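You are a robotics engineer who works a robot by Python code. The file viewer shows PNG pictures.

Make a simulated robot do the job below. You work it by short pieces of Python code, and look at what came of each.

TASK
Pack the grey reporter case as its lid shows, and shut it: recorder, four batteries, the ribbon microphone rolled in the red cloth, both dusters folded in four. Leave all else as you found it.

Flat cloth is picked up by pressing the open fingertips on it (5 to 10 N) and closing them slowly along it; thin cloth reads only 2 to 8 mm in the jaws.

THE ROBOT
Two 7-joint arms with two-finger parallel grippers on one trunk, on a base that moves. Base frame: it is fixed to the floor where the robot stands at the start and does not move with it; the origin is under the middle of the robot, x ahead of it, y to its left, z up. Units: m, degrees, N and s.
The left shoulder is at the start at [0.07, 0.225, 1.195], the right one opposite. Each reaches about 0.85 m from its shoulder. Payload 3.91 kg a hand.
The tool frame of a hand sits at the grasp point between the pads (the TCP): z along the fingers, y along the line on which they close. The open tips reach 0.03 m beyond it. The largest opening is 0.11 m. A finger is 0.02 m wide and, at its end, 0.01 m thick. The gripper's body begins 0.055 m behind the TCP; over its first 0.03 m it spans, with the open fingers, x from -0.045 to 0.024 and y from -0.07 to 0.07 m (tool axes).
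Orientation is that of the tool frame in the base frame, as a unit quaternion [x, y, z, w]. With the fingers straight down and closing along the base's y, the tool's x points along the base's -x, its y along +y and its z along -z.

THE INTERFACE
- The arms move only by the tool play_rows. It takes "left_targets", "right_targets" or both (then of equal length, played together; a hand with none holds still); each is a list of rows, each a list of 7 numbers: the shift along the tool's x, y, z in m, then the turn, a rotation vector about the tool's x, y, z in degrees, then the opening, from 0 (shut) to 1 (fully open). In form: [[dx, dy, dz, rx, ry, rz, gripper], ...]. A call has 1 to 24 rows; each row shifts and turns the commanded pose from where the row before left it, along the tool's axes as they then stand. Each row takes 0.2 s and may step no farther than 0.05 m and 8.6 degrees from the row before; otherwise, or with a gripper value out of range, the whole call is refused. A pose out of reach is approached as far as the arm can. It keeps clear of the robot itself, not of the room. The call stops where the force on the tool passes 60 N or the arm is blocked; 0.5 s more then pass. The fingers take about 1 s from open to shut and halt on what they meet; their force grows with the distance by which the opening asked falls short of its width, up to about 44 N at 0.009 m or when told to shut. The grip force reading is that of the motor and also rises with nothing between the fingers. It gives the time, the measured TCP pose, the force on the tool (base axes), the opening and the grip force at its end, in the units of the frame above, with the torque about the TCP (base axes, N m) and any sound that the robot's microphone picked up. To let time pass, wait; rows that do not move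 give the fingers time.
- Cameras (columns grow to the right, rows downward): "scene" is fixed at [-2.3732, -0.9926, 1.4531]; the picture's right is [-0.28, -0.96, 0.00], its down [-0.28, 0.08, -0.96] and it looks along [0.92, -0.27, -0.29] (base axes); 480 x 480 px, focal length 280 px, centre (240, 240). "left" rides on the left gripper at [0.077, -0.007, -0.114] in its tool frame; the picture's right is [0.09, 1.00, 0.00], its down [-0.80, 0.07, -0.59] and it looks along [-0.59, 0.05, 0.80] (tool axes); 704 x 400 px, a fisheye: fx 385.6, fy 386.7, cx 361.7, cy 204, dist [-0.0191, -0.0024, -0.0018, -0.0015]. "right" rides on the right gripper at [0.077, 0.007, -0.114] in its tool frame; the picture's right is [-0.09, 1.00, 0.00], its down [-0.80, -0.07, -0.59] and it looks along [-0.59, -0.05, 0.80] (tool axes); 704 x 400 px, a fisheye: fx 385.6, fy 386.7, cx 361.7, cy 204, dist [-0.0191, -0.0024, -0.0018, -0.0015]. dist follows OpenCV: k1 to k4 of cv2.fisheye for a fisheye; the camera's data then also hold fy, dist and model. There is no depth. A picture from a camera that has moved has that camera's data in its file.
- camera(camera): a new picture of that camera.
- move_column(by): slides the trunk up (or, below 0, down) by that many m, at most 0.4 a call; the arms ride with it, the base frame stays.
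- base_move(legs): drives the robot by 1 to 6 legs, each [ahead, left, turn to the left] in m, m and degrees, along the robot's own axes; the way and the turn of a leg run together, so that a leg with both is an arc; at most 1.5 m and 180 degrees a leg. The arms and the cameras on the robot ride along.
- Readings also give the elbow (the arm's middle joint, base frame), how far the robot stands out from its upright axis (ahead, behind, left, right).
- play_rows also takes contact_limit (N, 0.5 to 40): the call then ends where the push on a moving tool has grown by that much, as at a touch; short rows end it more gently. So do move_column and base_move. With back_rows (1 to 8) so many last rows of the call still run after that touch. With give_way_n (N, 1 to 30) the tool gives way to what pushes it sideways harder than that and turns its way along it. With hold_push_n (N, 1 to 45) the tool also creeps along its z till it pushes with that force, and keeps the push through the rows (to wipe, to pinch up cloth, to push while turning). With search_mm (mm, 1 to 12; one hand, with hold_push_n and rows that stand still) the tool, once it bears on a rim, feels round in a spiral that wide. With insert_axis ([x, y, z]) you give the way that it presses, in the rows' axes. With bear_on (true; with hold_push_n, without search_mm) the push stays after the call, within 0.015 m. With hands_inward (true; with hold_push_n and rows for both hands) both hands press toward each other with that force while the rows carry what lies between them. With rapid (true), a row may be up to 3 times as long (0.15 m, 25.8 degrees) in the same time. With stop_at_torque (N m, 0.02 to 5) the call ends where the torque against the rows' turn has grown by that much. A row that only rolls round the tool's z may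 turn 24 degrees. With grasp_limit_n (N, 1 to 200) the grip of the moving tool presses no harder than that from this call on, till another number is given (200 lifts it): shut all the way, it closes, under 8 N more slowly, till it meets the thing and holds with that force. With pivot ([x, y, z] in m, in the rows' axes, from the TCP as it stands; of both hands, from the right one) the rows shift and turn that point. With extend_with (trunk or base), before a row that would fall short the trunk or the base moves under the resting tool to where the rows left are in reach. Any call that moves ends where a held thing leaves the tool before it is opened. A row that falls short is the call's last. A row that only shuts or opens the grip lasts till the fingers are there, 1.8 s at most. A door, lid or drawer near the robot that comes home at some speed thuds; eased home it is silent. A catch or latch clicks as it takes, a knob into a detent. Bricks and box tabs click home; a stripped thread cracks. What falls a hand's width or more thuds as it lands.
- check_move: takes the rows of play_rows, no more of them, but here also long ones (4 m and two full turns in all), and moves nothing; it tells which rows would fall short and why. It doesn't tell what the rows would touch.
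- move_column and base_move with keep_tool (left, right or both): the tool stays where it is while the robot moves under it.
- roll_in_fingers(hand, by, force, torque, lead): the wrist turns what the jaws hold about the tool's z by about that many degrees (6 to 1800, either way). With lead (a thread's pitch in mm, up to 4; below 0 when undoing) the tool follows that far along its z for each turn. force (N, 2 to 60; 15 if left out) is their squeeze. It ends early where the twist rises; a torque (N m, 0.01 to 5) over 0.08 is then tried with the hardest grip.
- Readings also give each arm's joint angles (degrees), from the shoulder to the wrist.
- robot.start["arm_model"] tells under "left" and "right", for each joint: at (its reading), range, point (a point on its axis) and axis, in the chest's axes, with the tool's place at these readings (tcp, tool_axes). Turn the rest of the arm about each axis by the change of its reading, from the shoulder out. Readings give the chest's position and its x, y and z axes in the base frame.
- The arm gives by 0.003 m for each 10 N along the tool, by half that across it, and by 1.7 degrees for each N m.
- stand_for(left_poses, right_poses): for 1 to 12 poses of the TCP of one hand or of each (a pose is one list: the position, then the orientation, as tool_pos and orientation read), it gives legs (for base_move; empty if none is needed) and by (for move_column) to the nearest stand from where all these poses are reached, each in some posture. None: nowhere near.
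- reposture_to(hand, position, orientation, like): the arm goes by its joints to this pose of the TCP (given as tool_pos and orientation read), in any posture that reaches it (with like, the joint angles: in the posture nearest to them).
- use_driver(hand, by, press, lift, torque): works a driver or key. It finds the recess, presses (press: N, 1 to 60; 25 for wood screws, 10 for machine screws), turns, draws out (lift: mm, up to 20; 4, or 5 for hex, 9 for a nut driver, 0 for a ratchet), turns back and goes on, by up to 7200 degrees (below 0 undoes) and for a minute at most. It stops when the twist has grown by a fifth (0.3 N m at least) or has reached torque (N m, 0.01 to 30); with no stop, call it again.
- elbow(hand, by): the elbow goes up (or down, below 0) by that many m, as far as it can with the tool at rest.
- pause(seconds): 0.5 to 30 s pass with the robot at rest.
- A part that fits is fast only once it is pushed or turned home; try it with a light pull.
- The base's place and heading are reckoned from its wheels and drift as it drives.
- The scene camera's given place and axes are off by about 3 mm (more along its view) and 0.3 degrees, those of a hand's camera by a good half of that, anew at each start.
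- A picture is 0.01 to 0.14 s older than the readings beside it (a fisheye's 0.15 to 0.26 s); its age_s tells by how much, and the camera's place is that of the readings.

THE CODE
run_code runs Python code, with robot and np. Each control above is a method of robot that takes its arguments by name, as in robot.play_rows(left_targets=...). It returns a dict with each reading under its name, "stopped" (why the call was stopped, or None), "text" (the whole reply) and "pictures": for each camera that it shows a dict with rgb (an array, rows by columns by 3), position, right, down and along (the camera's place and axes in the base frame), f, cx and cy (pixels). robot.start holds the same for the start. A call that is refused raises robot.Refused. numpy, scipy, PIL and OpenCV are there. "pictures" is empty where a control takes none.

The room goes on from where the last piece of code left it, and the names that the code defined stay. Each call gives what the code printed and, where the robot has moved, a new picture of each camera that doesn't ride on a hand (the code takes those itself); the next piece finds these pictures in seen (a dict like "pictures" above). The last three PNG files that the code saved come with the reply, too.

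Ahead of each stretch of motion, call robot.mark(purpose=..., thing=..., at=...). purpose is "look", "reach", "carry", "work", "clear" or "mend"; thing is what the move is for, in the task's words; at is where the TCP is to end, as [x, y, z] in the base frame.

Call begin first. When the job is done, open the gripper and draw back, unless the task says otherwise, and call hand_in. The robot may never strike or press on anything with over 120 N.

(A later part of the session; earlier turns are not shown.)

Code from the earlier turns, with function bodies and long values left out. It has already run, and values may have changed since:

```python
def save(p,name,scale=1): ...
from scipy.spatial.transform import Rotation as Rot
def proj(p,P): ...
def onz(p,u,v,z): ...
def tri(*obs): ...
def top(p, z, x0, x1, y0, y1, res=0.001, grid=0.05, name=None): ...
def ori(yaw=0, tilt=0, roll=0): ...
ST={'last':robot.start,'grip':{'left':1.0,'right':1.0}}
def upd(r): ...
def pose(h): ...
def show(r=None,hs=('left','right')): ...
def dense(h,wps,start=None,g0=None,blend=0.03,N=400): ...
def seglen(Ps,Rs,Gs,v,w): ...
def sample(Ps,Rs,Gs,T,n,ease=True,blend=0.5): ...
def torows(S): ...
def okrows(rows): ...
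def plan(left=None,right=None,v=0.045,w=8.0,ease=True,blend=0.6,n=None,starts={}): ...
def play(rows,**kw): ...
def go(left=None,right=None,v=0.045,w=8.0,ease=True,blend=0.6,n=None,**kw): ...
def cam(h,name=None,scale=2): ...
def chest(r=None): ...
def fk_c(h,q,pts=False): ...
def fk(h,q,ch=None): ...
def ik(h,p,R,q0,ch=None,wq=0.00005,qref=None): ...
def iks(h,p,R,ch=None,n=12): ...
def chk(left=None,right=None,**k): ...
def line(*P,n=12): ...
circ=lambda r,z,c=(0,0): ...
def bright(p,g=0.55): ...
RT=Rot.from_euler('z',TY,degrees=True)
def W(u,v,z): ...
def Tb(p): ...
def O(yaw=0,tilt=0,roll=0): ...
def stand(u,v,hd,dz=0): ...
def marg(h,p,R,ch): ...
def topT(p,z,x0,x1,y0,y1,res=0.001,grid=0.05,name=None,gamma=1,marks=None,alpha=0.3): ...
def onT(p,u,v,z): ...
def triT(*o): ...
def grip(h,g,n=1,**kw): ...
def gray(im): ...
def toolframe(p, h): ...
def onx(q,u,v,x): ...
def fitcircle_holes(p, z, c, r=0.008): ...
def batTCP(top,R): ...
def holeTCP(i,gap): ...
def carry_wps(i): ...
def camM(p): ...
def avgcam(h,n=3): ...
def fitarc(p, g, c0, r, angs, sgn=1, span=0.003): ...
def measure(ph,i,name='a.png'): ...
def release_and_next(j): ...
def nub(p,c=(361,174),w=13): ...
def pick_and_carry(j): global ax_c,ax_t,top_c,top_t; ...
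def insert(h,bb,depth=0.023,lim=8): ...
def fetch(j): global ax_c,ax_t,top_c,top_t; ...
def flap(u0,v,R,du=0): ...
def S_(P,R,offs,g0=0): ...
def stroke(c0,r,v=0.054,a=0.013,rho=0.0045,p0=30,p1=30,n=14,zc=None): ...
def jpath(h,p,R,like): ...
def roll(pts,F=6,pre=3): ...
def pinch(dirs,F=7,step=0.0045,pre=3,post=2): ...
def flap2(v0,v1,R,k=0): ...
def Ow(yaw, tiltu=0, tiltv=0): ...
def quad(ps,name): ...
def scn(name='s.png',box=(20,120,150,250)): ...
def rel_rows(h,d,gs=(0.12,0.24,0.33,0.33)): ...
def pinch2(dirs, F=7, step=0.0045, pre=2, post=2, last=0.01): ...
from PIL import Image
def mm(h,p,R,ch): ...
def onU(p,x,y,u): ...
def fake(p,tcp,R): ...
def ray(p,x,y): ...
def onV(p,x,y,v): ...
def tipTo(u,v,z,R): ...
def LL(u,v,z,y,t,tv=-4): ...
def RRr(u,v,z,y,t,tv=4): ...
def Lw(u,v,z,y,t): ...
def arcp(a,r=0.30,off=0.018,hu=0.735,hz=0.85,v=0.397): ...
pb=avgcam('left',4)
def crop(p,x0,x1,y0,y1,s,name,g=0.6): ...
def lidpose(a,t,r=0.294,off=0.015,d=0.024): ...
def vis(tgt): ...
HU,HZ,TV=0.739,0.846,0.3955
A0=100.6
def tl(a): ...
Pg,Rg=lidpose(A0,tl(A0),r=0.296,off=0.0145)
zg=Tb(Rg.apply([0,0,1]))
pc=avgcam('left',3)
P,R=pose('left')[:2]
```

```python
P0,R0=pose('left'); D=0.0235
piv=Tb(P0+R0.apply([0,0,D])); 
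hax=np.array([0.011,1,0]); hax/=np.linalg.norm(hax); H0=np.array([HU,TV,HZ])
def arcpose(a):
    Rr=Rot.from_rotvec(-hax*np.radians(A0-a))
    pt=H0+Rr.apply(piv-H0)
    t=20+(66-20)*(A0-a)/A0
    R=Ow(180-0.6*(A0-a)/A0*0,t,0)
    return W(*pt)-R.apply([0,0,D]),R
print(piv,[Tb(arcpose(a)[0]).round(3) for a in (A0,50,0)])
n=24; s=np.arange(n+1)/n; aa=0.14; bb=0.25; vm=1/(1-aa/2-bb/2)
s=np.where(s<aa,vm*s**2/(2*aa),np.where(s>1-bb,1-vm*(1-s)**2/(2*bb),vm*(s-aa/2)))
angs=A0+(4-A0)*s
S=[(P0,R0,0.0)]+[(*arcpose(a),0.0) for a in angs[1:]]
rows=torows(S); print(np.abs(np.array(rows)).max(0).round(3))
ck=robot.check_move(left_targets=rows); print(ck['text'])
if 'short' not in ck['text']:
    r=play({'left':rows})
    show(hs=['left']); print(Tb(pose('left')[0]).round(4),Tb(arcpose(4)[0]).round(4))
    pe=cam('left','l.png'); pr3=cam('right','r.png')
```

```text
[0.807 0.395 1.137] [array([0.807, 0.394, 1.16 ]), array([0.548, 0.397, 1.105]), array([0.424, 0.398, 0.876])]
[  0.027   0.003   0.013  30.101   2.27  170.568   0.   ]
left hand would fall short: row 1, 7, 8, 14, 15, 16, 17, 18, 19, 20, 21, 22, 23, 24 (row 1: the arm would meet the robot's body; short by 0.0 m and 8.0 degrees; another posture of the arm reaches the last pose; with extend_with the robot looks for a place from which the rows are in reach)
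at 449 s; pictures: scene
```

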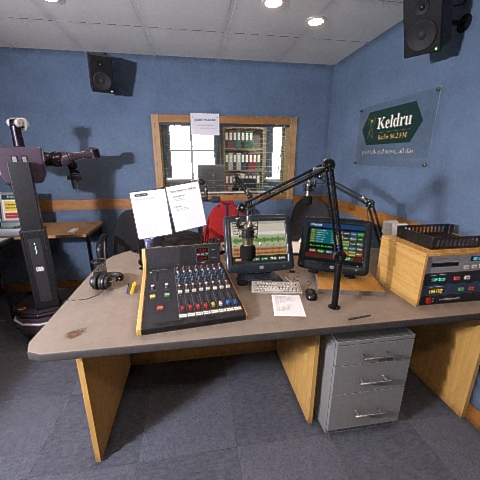

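```python
print(Rg.as_matrix().round(3)); print(RT.as_matrix().round(3))
```

```text
[[ 0.933 -0.12   0.34 ]
 [-0.113 -0.993 -0.041]
 [ 0.342 -0.    -0.94 ]]
[[ 0.993  0.12   0.   ]
 [-0.12   0.993 -0.   ]
 [-0.     0.     1.   ]]
at 449 s; pictures: none, as the robot has not moved
```

```python
Rstart=R0; Pstart=P0
R0=Rot.from_quat([0,1,0,0])
assert (Ow(180,20,0).inv()*Rg).magnitude()<1e-6
Sarc=[(Pstart,Rstart,0.0)]+[(*arcpose(a),0.0) for a in angs[1:]]
rows=torows(Sarc); print(np.abs(np.array(rows)).max(0).round(3), np.round(rows[0],4))
ck=robot.check_move(left_targets=rows); print(ck['text'])
if 'short' not in ck['text'] and okrows(rows) and np.linalg.norm(rows[0][:3])<0.006:
    r=play({'left':rows})
    show(hs=['left']); print(Tb(pose('left')[0]).round(4),Tb(arcpose(4)[0]).round(4))
    pe=cam('left','l.png'); pr3=cam('right','r.png')
```

```text
[0.027 0.    0.012 0.18  2.286 0.002 0.   ] [-0.003 -0.    -0.002 -0.18   0.162 -0.002  0.   ]
every row is in reach
t 453.8 stopped: None
left p [0.467 0.347 0.89 ] z [ 0.896 -0.112 -0.43 ] y [-0.125 -0.992 -0.001] F [5.5, -0.3, -2.1] w 0.0698 gf 12.7 
   q [25.7, 58.1, -120.3, 82.6, 65.5, -5.1, -111.0] elb [0.234, 0.466, 1.276]
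  * left joints allow a turn about the tool's z of [70.0, -300.0]
[0.422 0.401 0.89 ] [0.421 0.399 0.89 ]
at 454 s; pictures: scene, l.png, r.png
```

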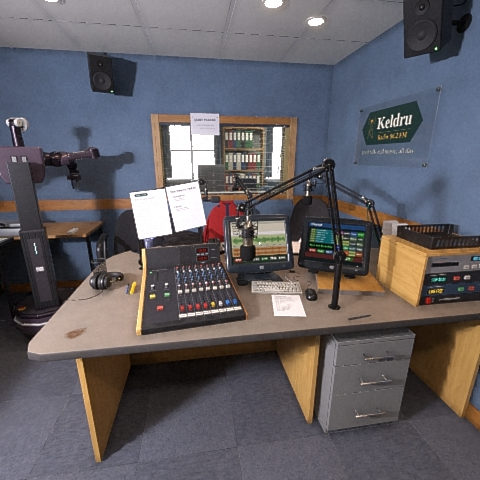

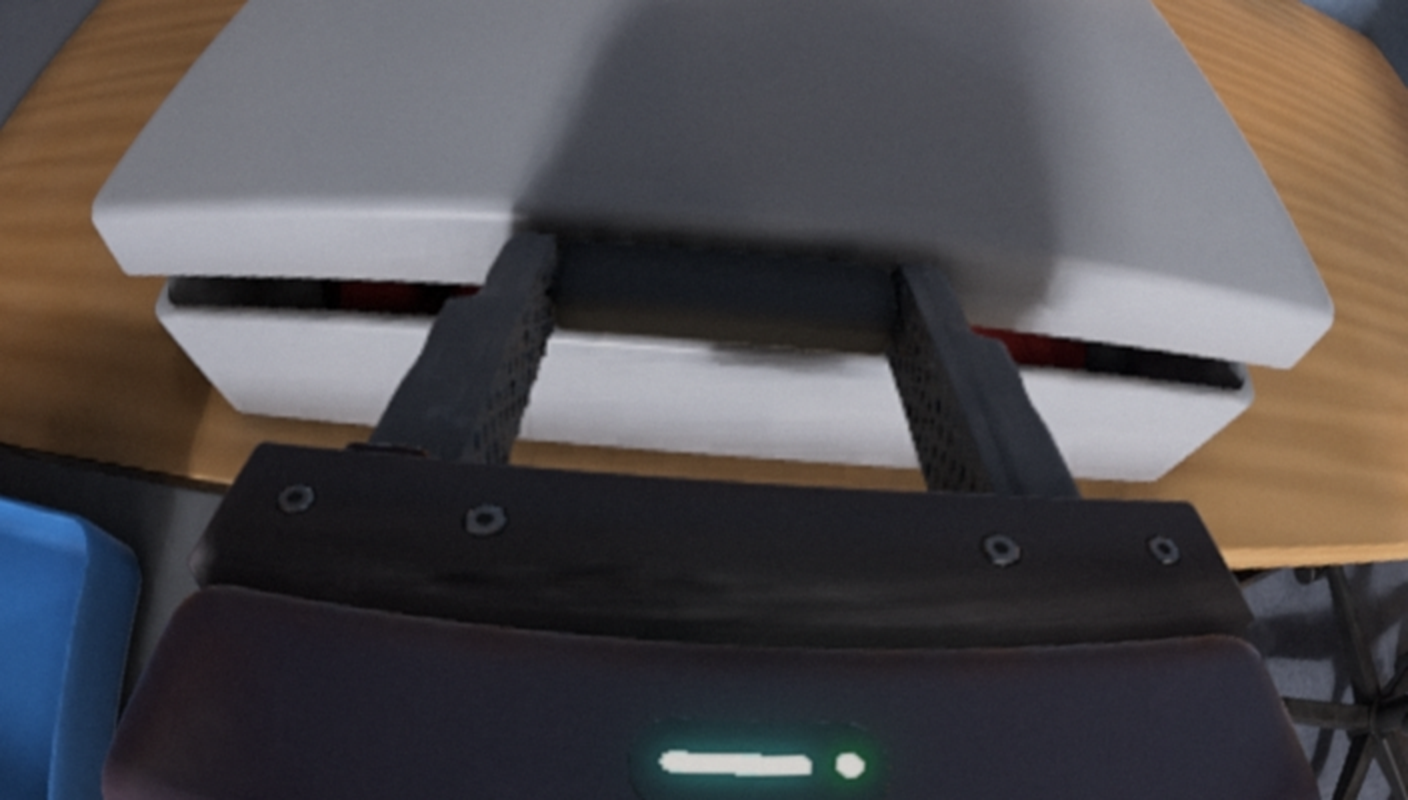

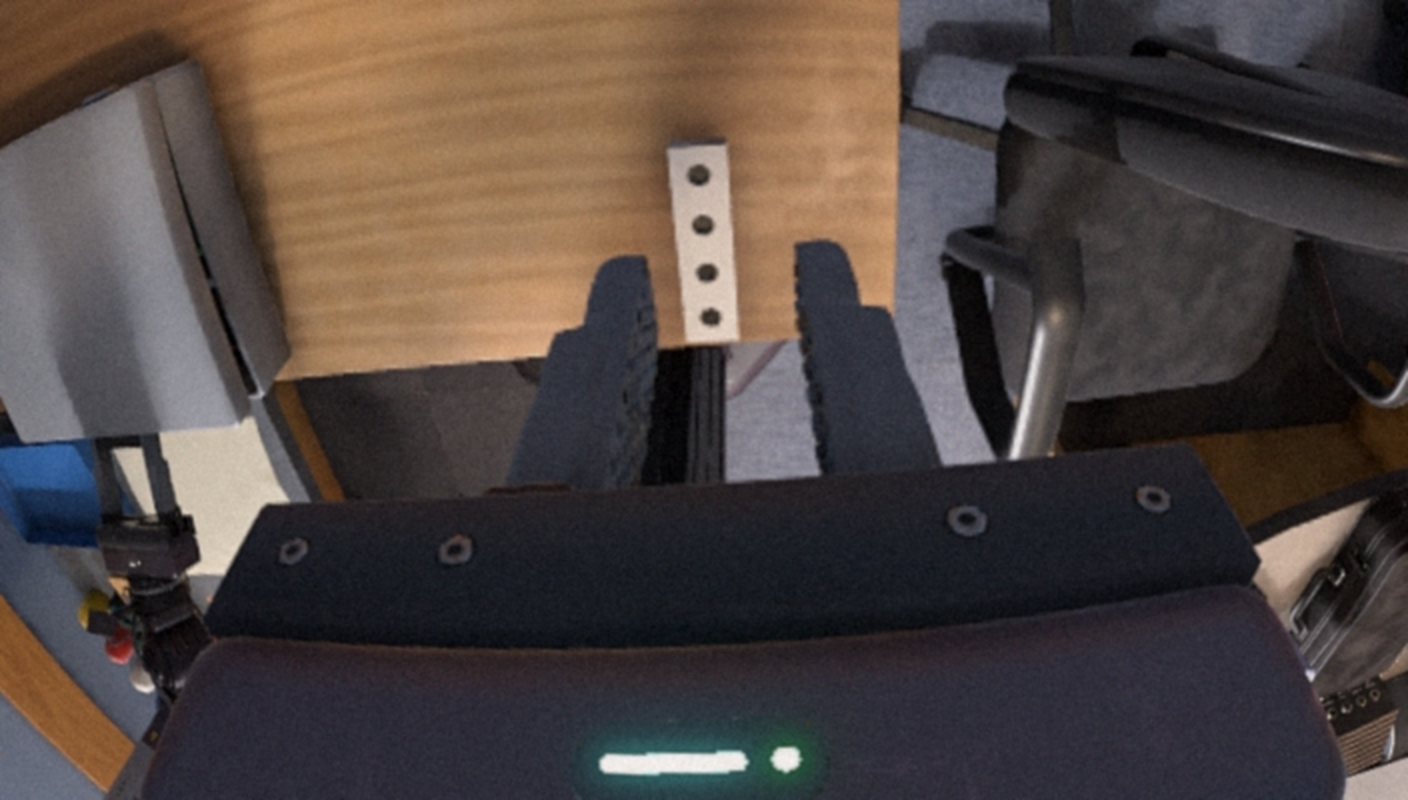

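```python
Pn,Rn=pose('left')
r=go(left=[(Pn+W(0.001,0,-0.030),Rn,0.0)],n=6,ease=False,contact_limit=10)
show(hs=['left']); print(Tb(pose('left')[0]).round(4))
pe=cam('left','l.png'); pr3=cam('right','r.png')
```

```text
STOPPED stopped in row 6 (left hand): the force on the tool changed by as much as was asked; the commanded pose now lies on the row's line, as far along as the tool got
t 455.5 stopped: stopped in row 6 (left hand): the force on the tool changed by as much as was asked; the commanded pose now lies on the row's line, as far along as the tool got
left p [0.465 0.347 0.87 ] z [ 0.896 -0.112 -0.43 ] y [-0.125 -0.992 -0.004] F [1.6, 0.1, -3.7] w 0.0701 gf 13.5 
   q [23.0, 54.4, -118.8, 76.4, 66.1, -4.9, -108.8] elb [0.235, 0.454, 1.258]
  * left joints allow a turn about the tool's z of [70.0, -300.0]
  * heard click
  * stopped in row 6 (left hand) the force on the tool changed by as much as was asked; the commanded pose now lies on the row's line, as far along as the tool got
[0.42 0.4  0.87]
at 456 s; pictures: scene, l.png, r.png
```

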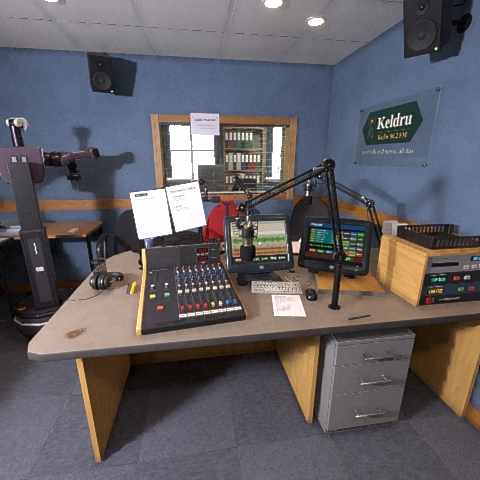

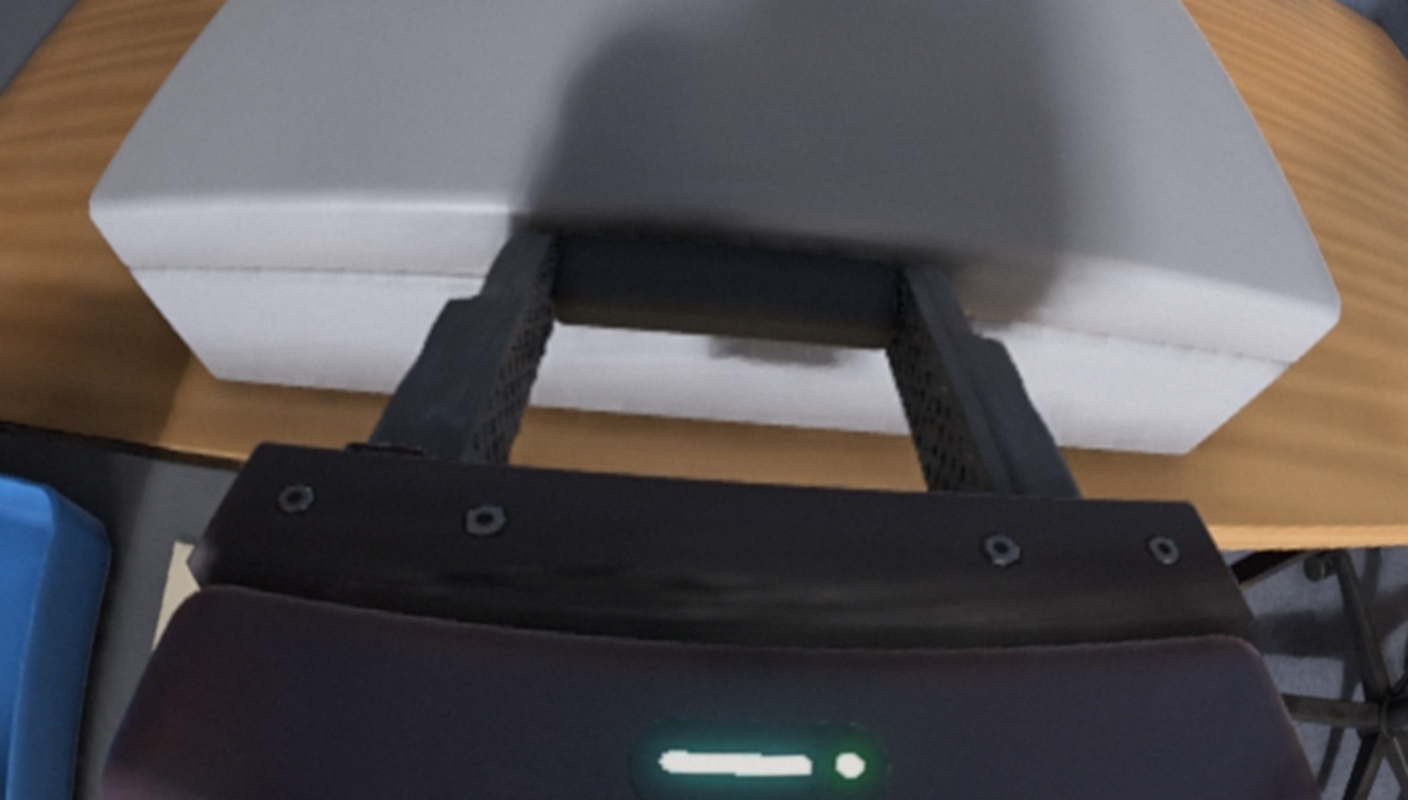

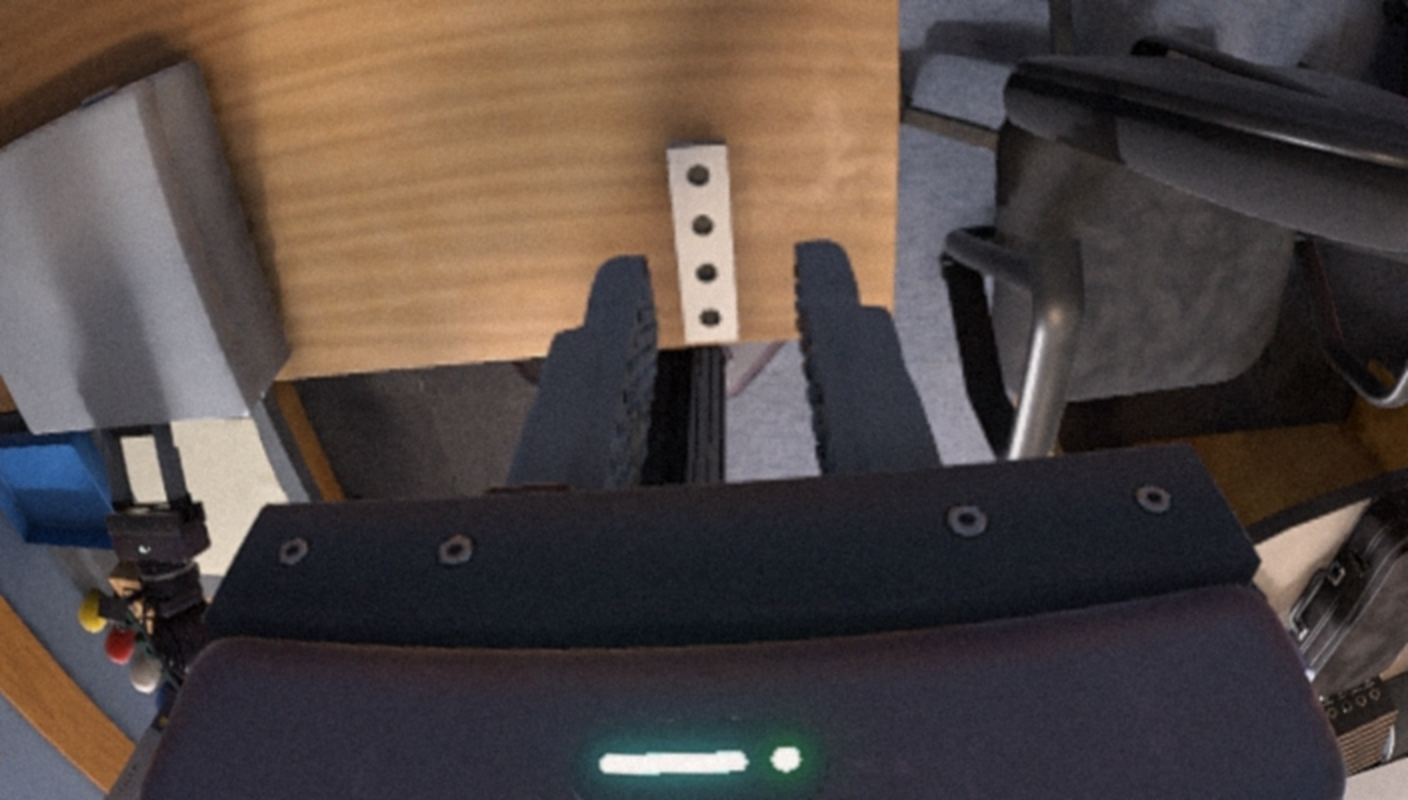

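```python
Pn,Rn=pose('left'); Pr,Rr_=pose('right')
zt_=Rn.apply([0,0,1])
Pend=W(0.37,0.40,1.02); Rend=Ow(180,50,0)
robot.mark(purpose='clear',thing='reporter case',at=[float(x) for x in Pend])
ck=chk([(Pn-0.035*zt_,Rn,1.0),(Pend,Rend,1.0)])
if 'short' not in ck['text']:
    grip('left',0.85,grasp_limit_n=200)
    print(ST['last']['left_gripper_width'])
    if ST['last']['left_gripper_width']>0.078:
        go(left=[(Pn-0.035*zt_,Rn,1.0),(Pend,Rend,1.0)],right=[(Pr,Rr_,1.0)],v=0.03)
show(); print(Tb(pose('left')[0]).round(3))
pf=cam('left','l.png'); pr4=cam('right','r.png')
```

```text
CHECK: every row is in reach
0.0941
t 458.9 stopped: None
left p [0.417 0.351 1.02 ] z [ 0.76  -0.089 -0.644] y [-0.118 -0.993 -0.002] F [-0.4, 1.2, -1.7] w 0.1099 gf 0.0 
   q [36.3, 94.8, -118.8, 125.5, 39.1, -8.4, -124.4] elb [0.1451, 0.503, 1.437]
right p [ 0.643 -0.258  1.19 ] z [ 0.002 -0.008 -1.   ] y [-0.118 -0.993  0.008] F [-0.1, -0.9, 1.6] w 0.1099 gf 0.1 
   q [125.2, 73.0, -125.6, 122.7, -83.6, 6.9, -23.8] elb [0.467, -0.484, 1.486]
  * left joints allow a turn about the tool's z of [40.0, -290.0]
  * right joints allow a turn about the tool's z of [190.0, -150.0]
[0.372 0.398 1.02 ]
at 459 s; pictures: scene, l.png, r.png
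```

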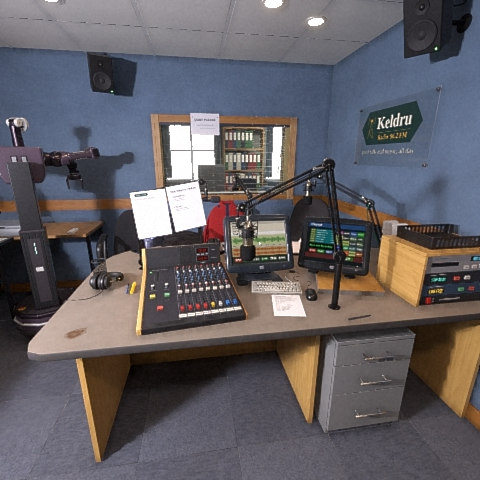

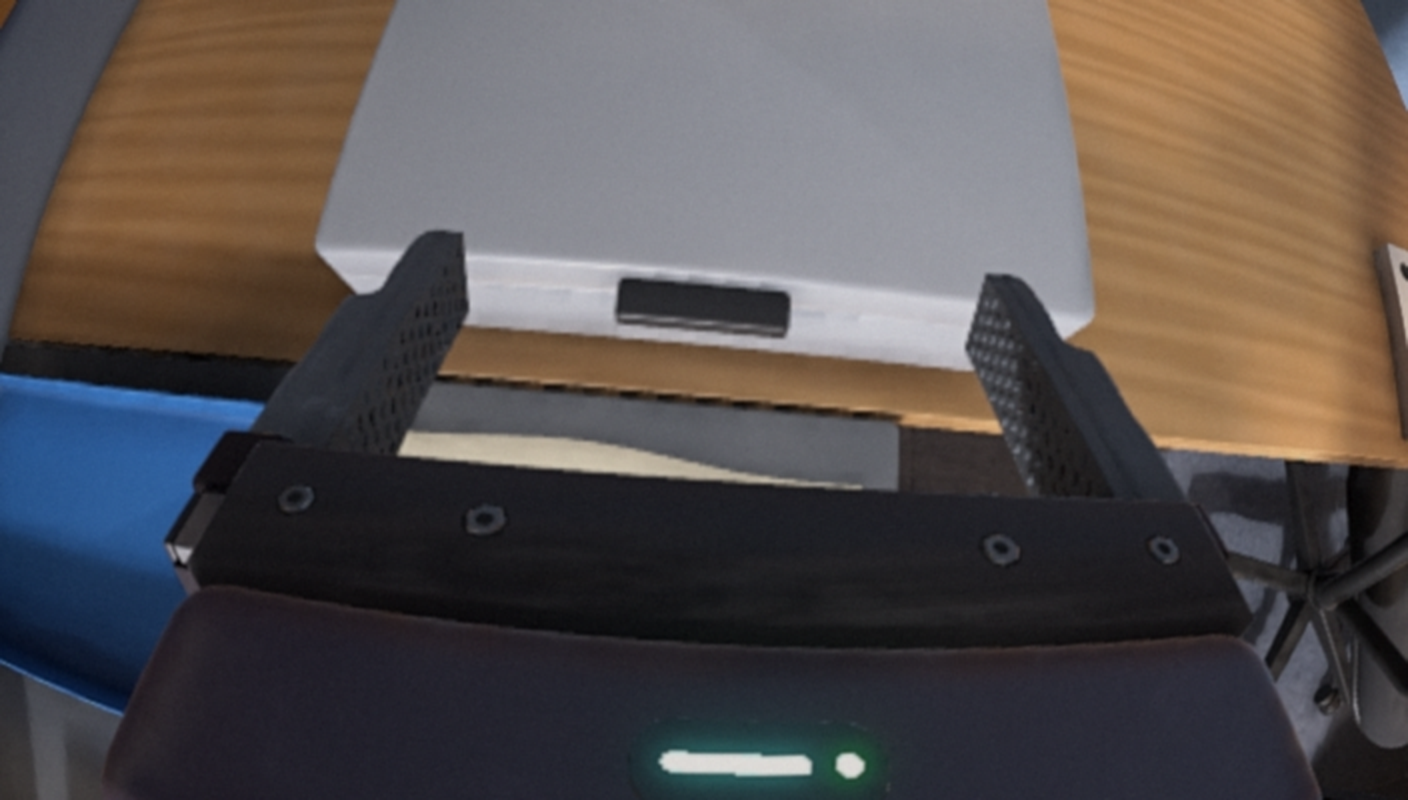

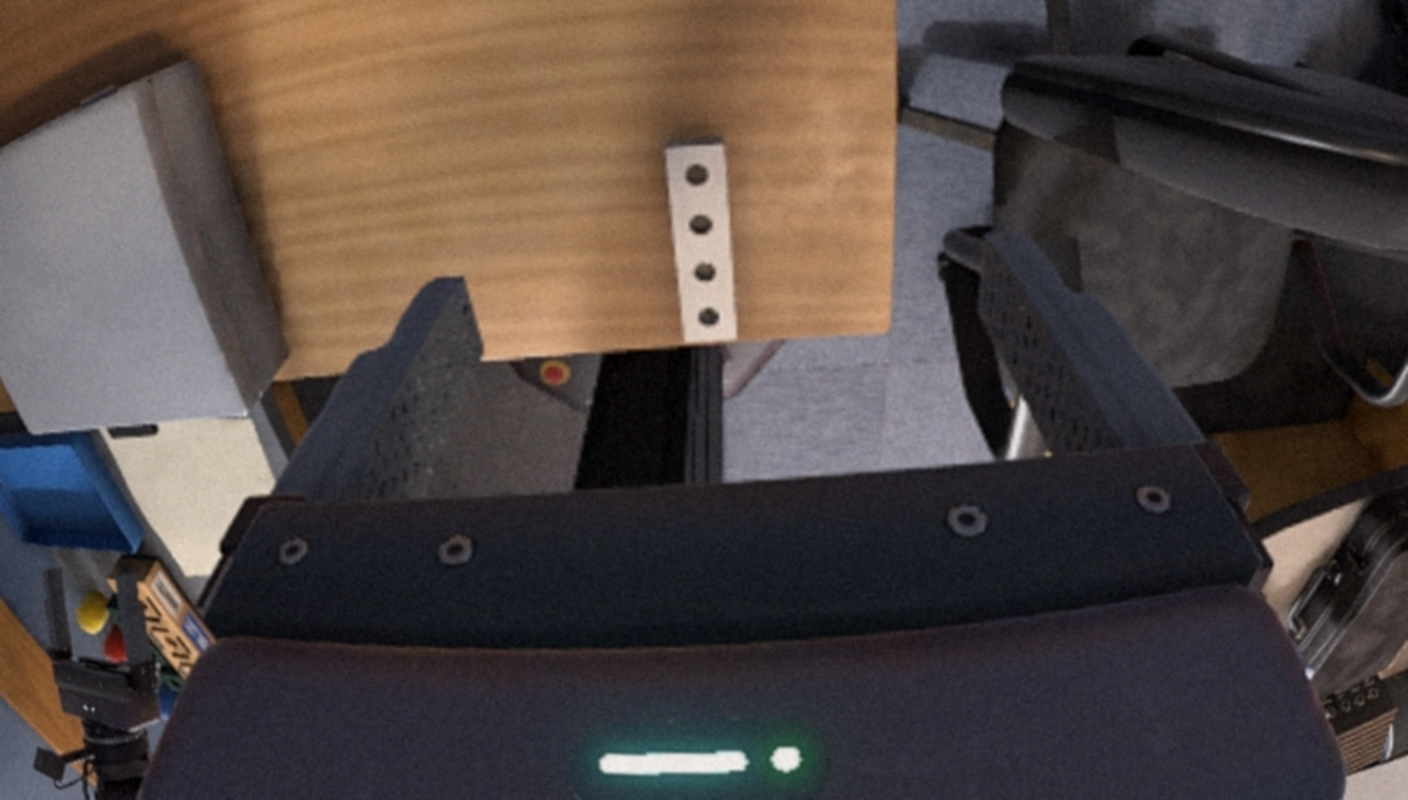

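Request:
hand_in()

```text
Handed in.
```

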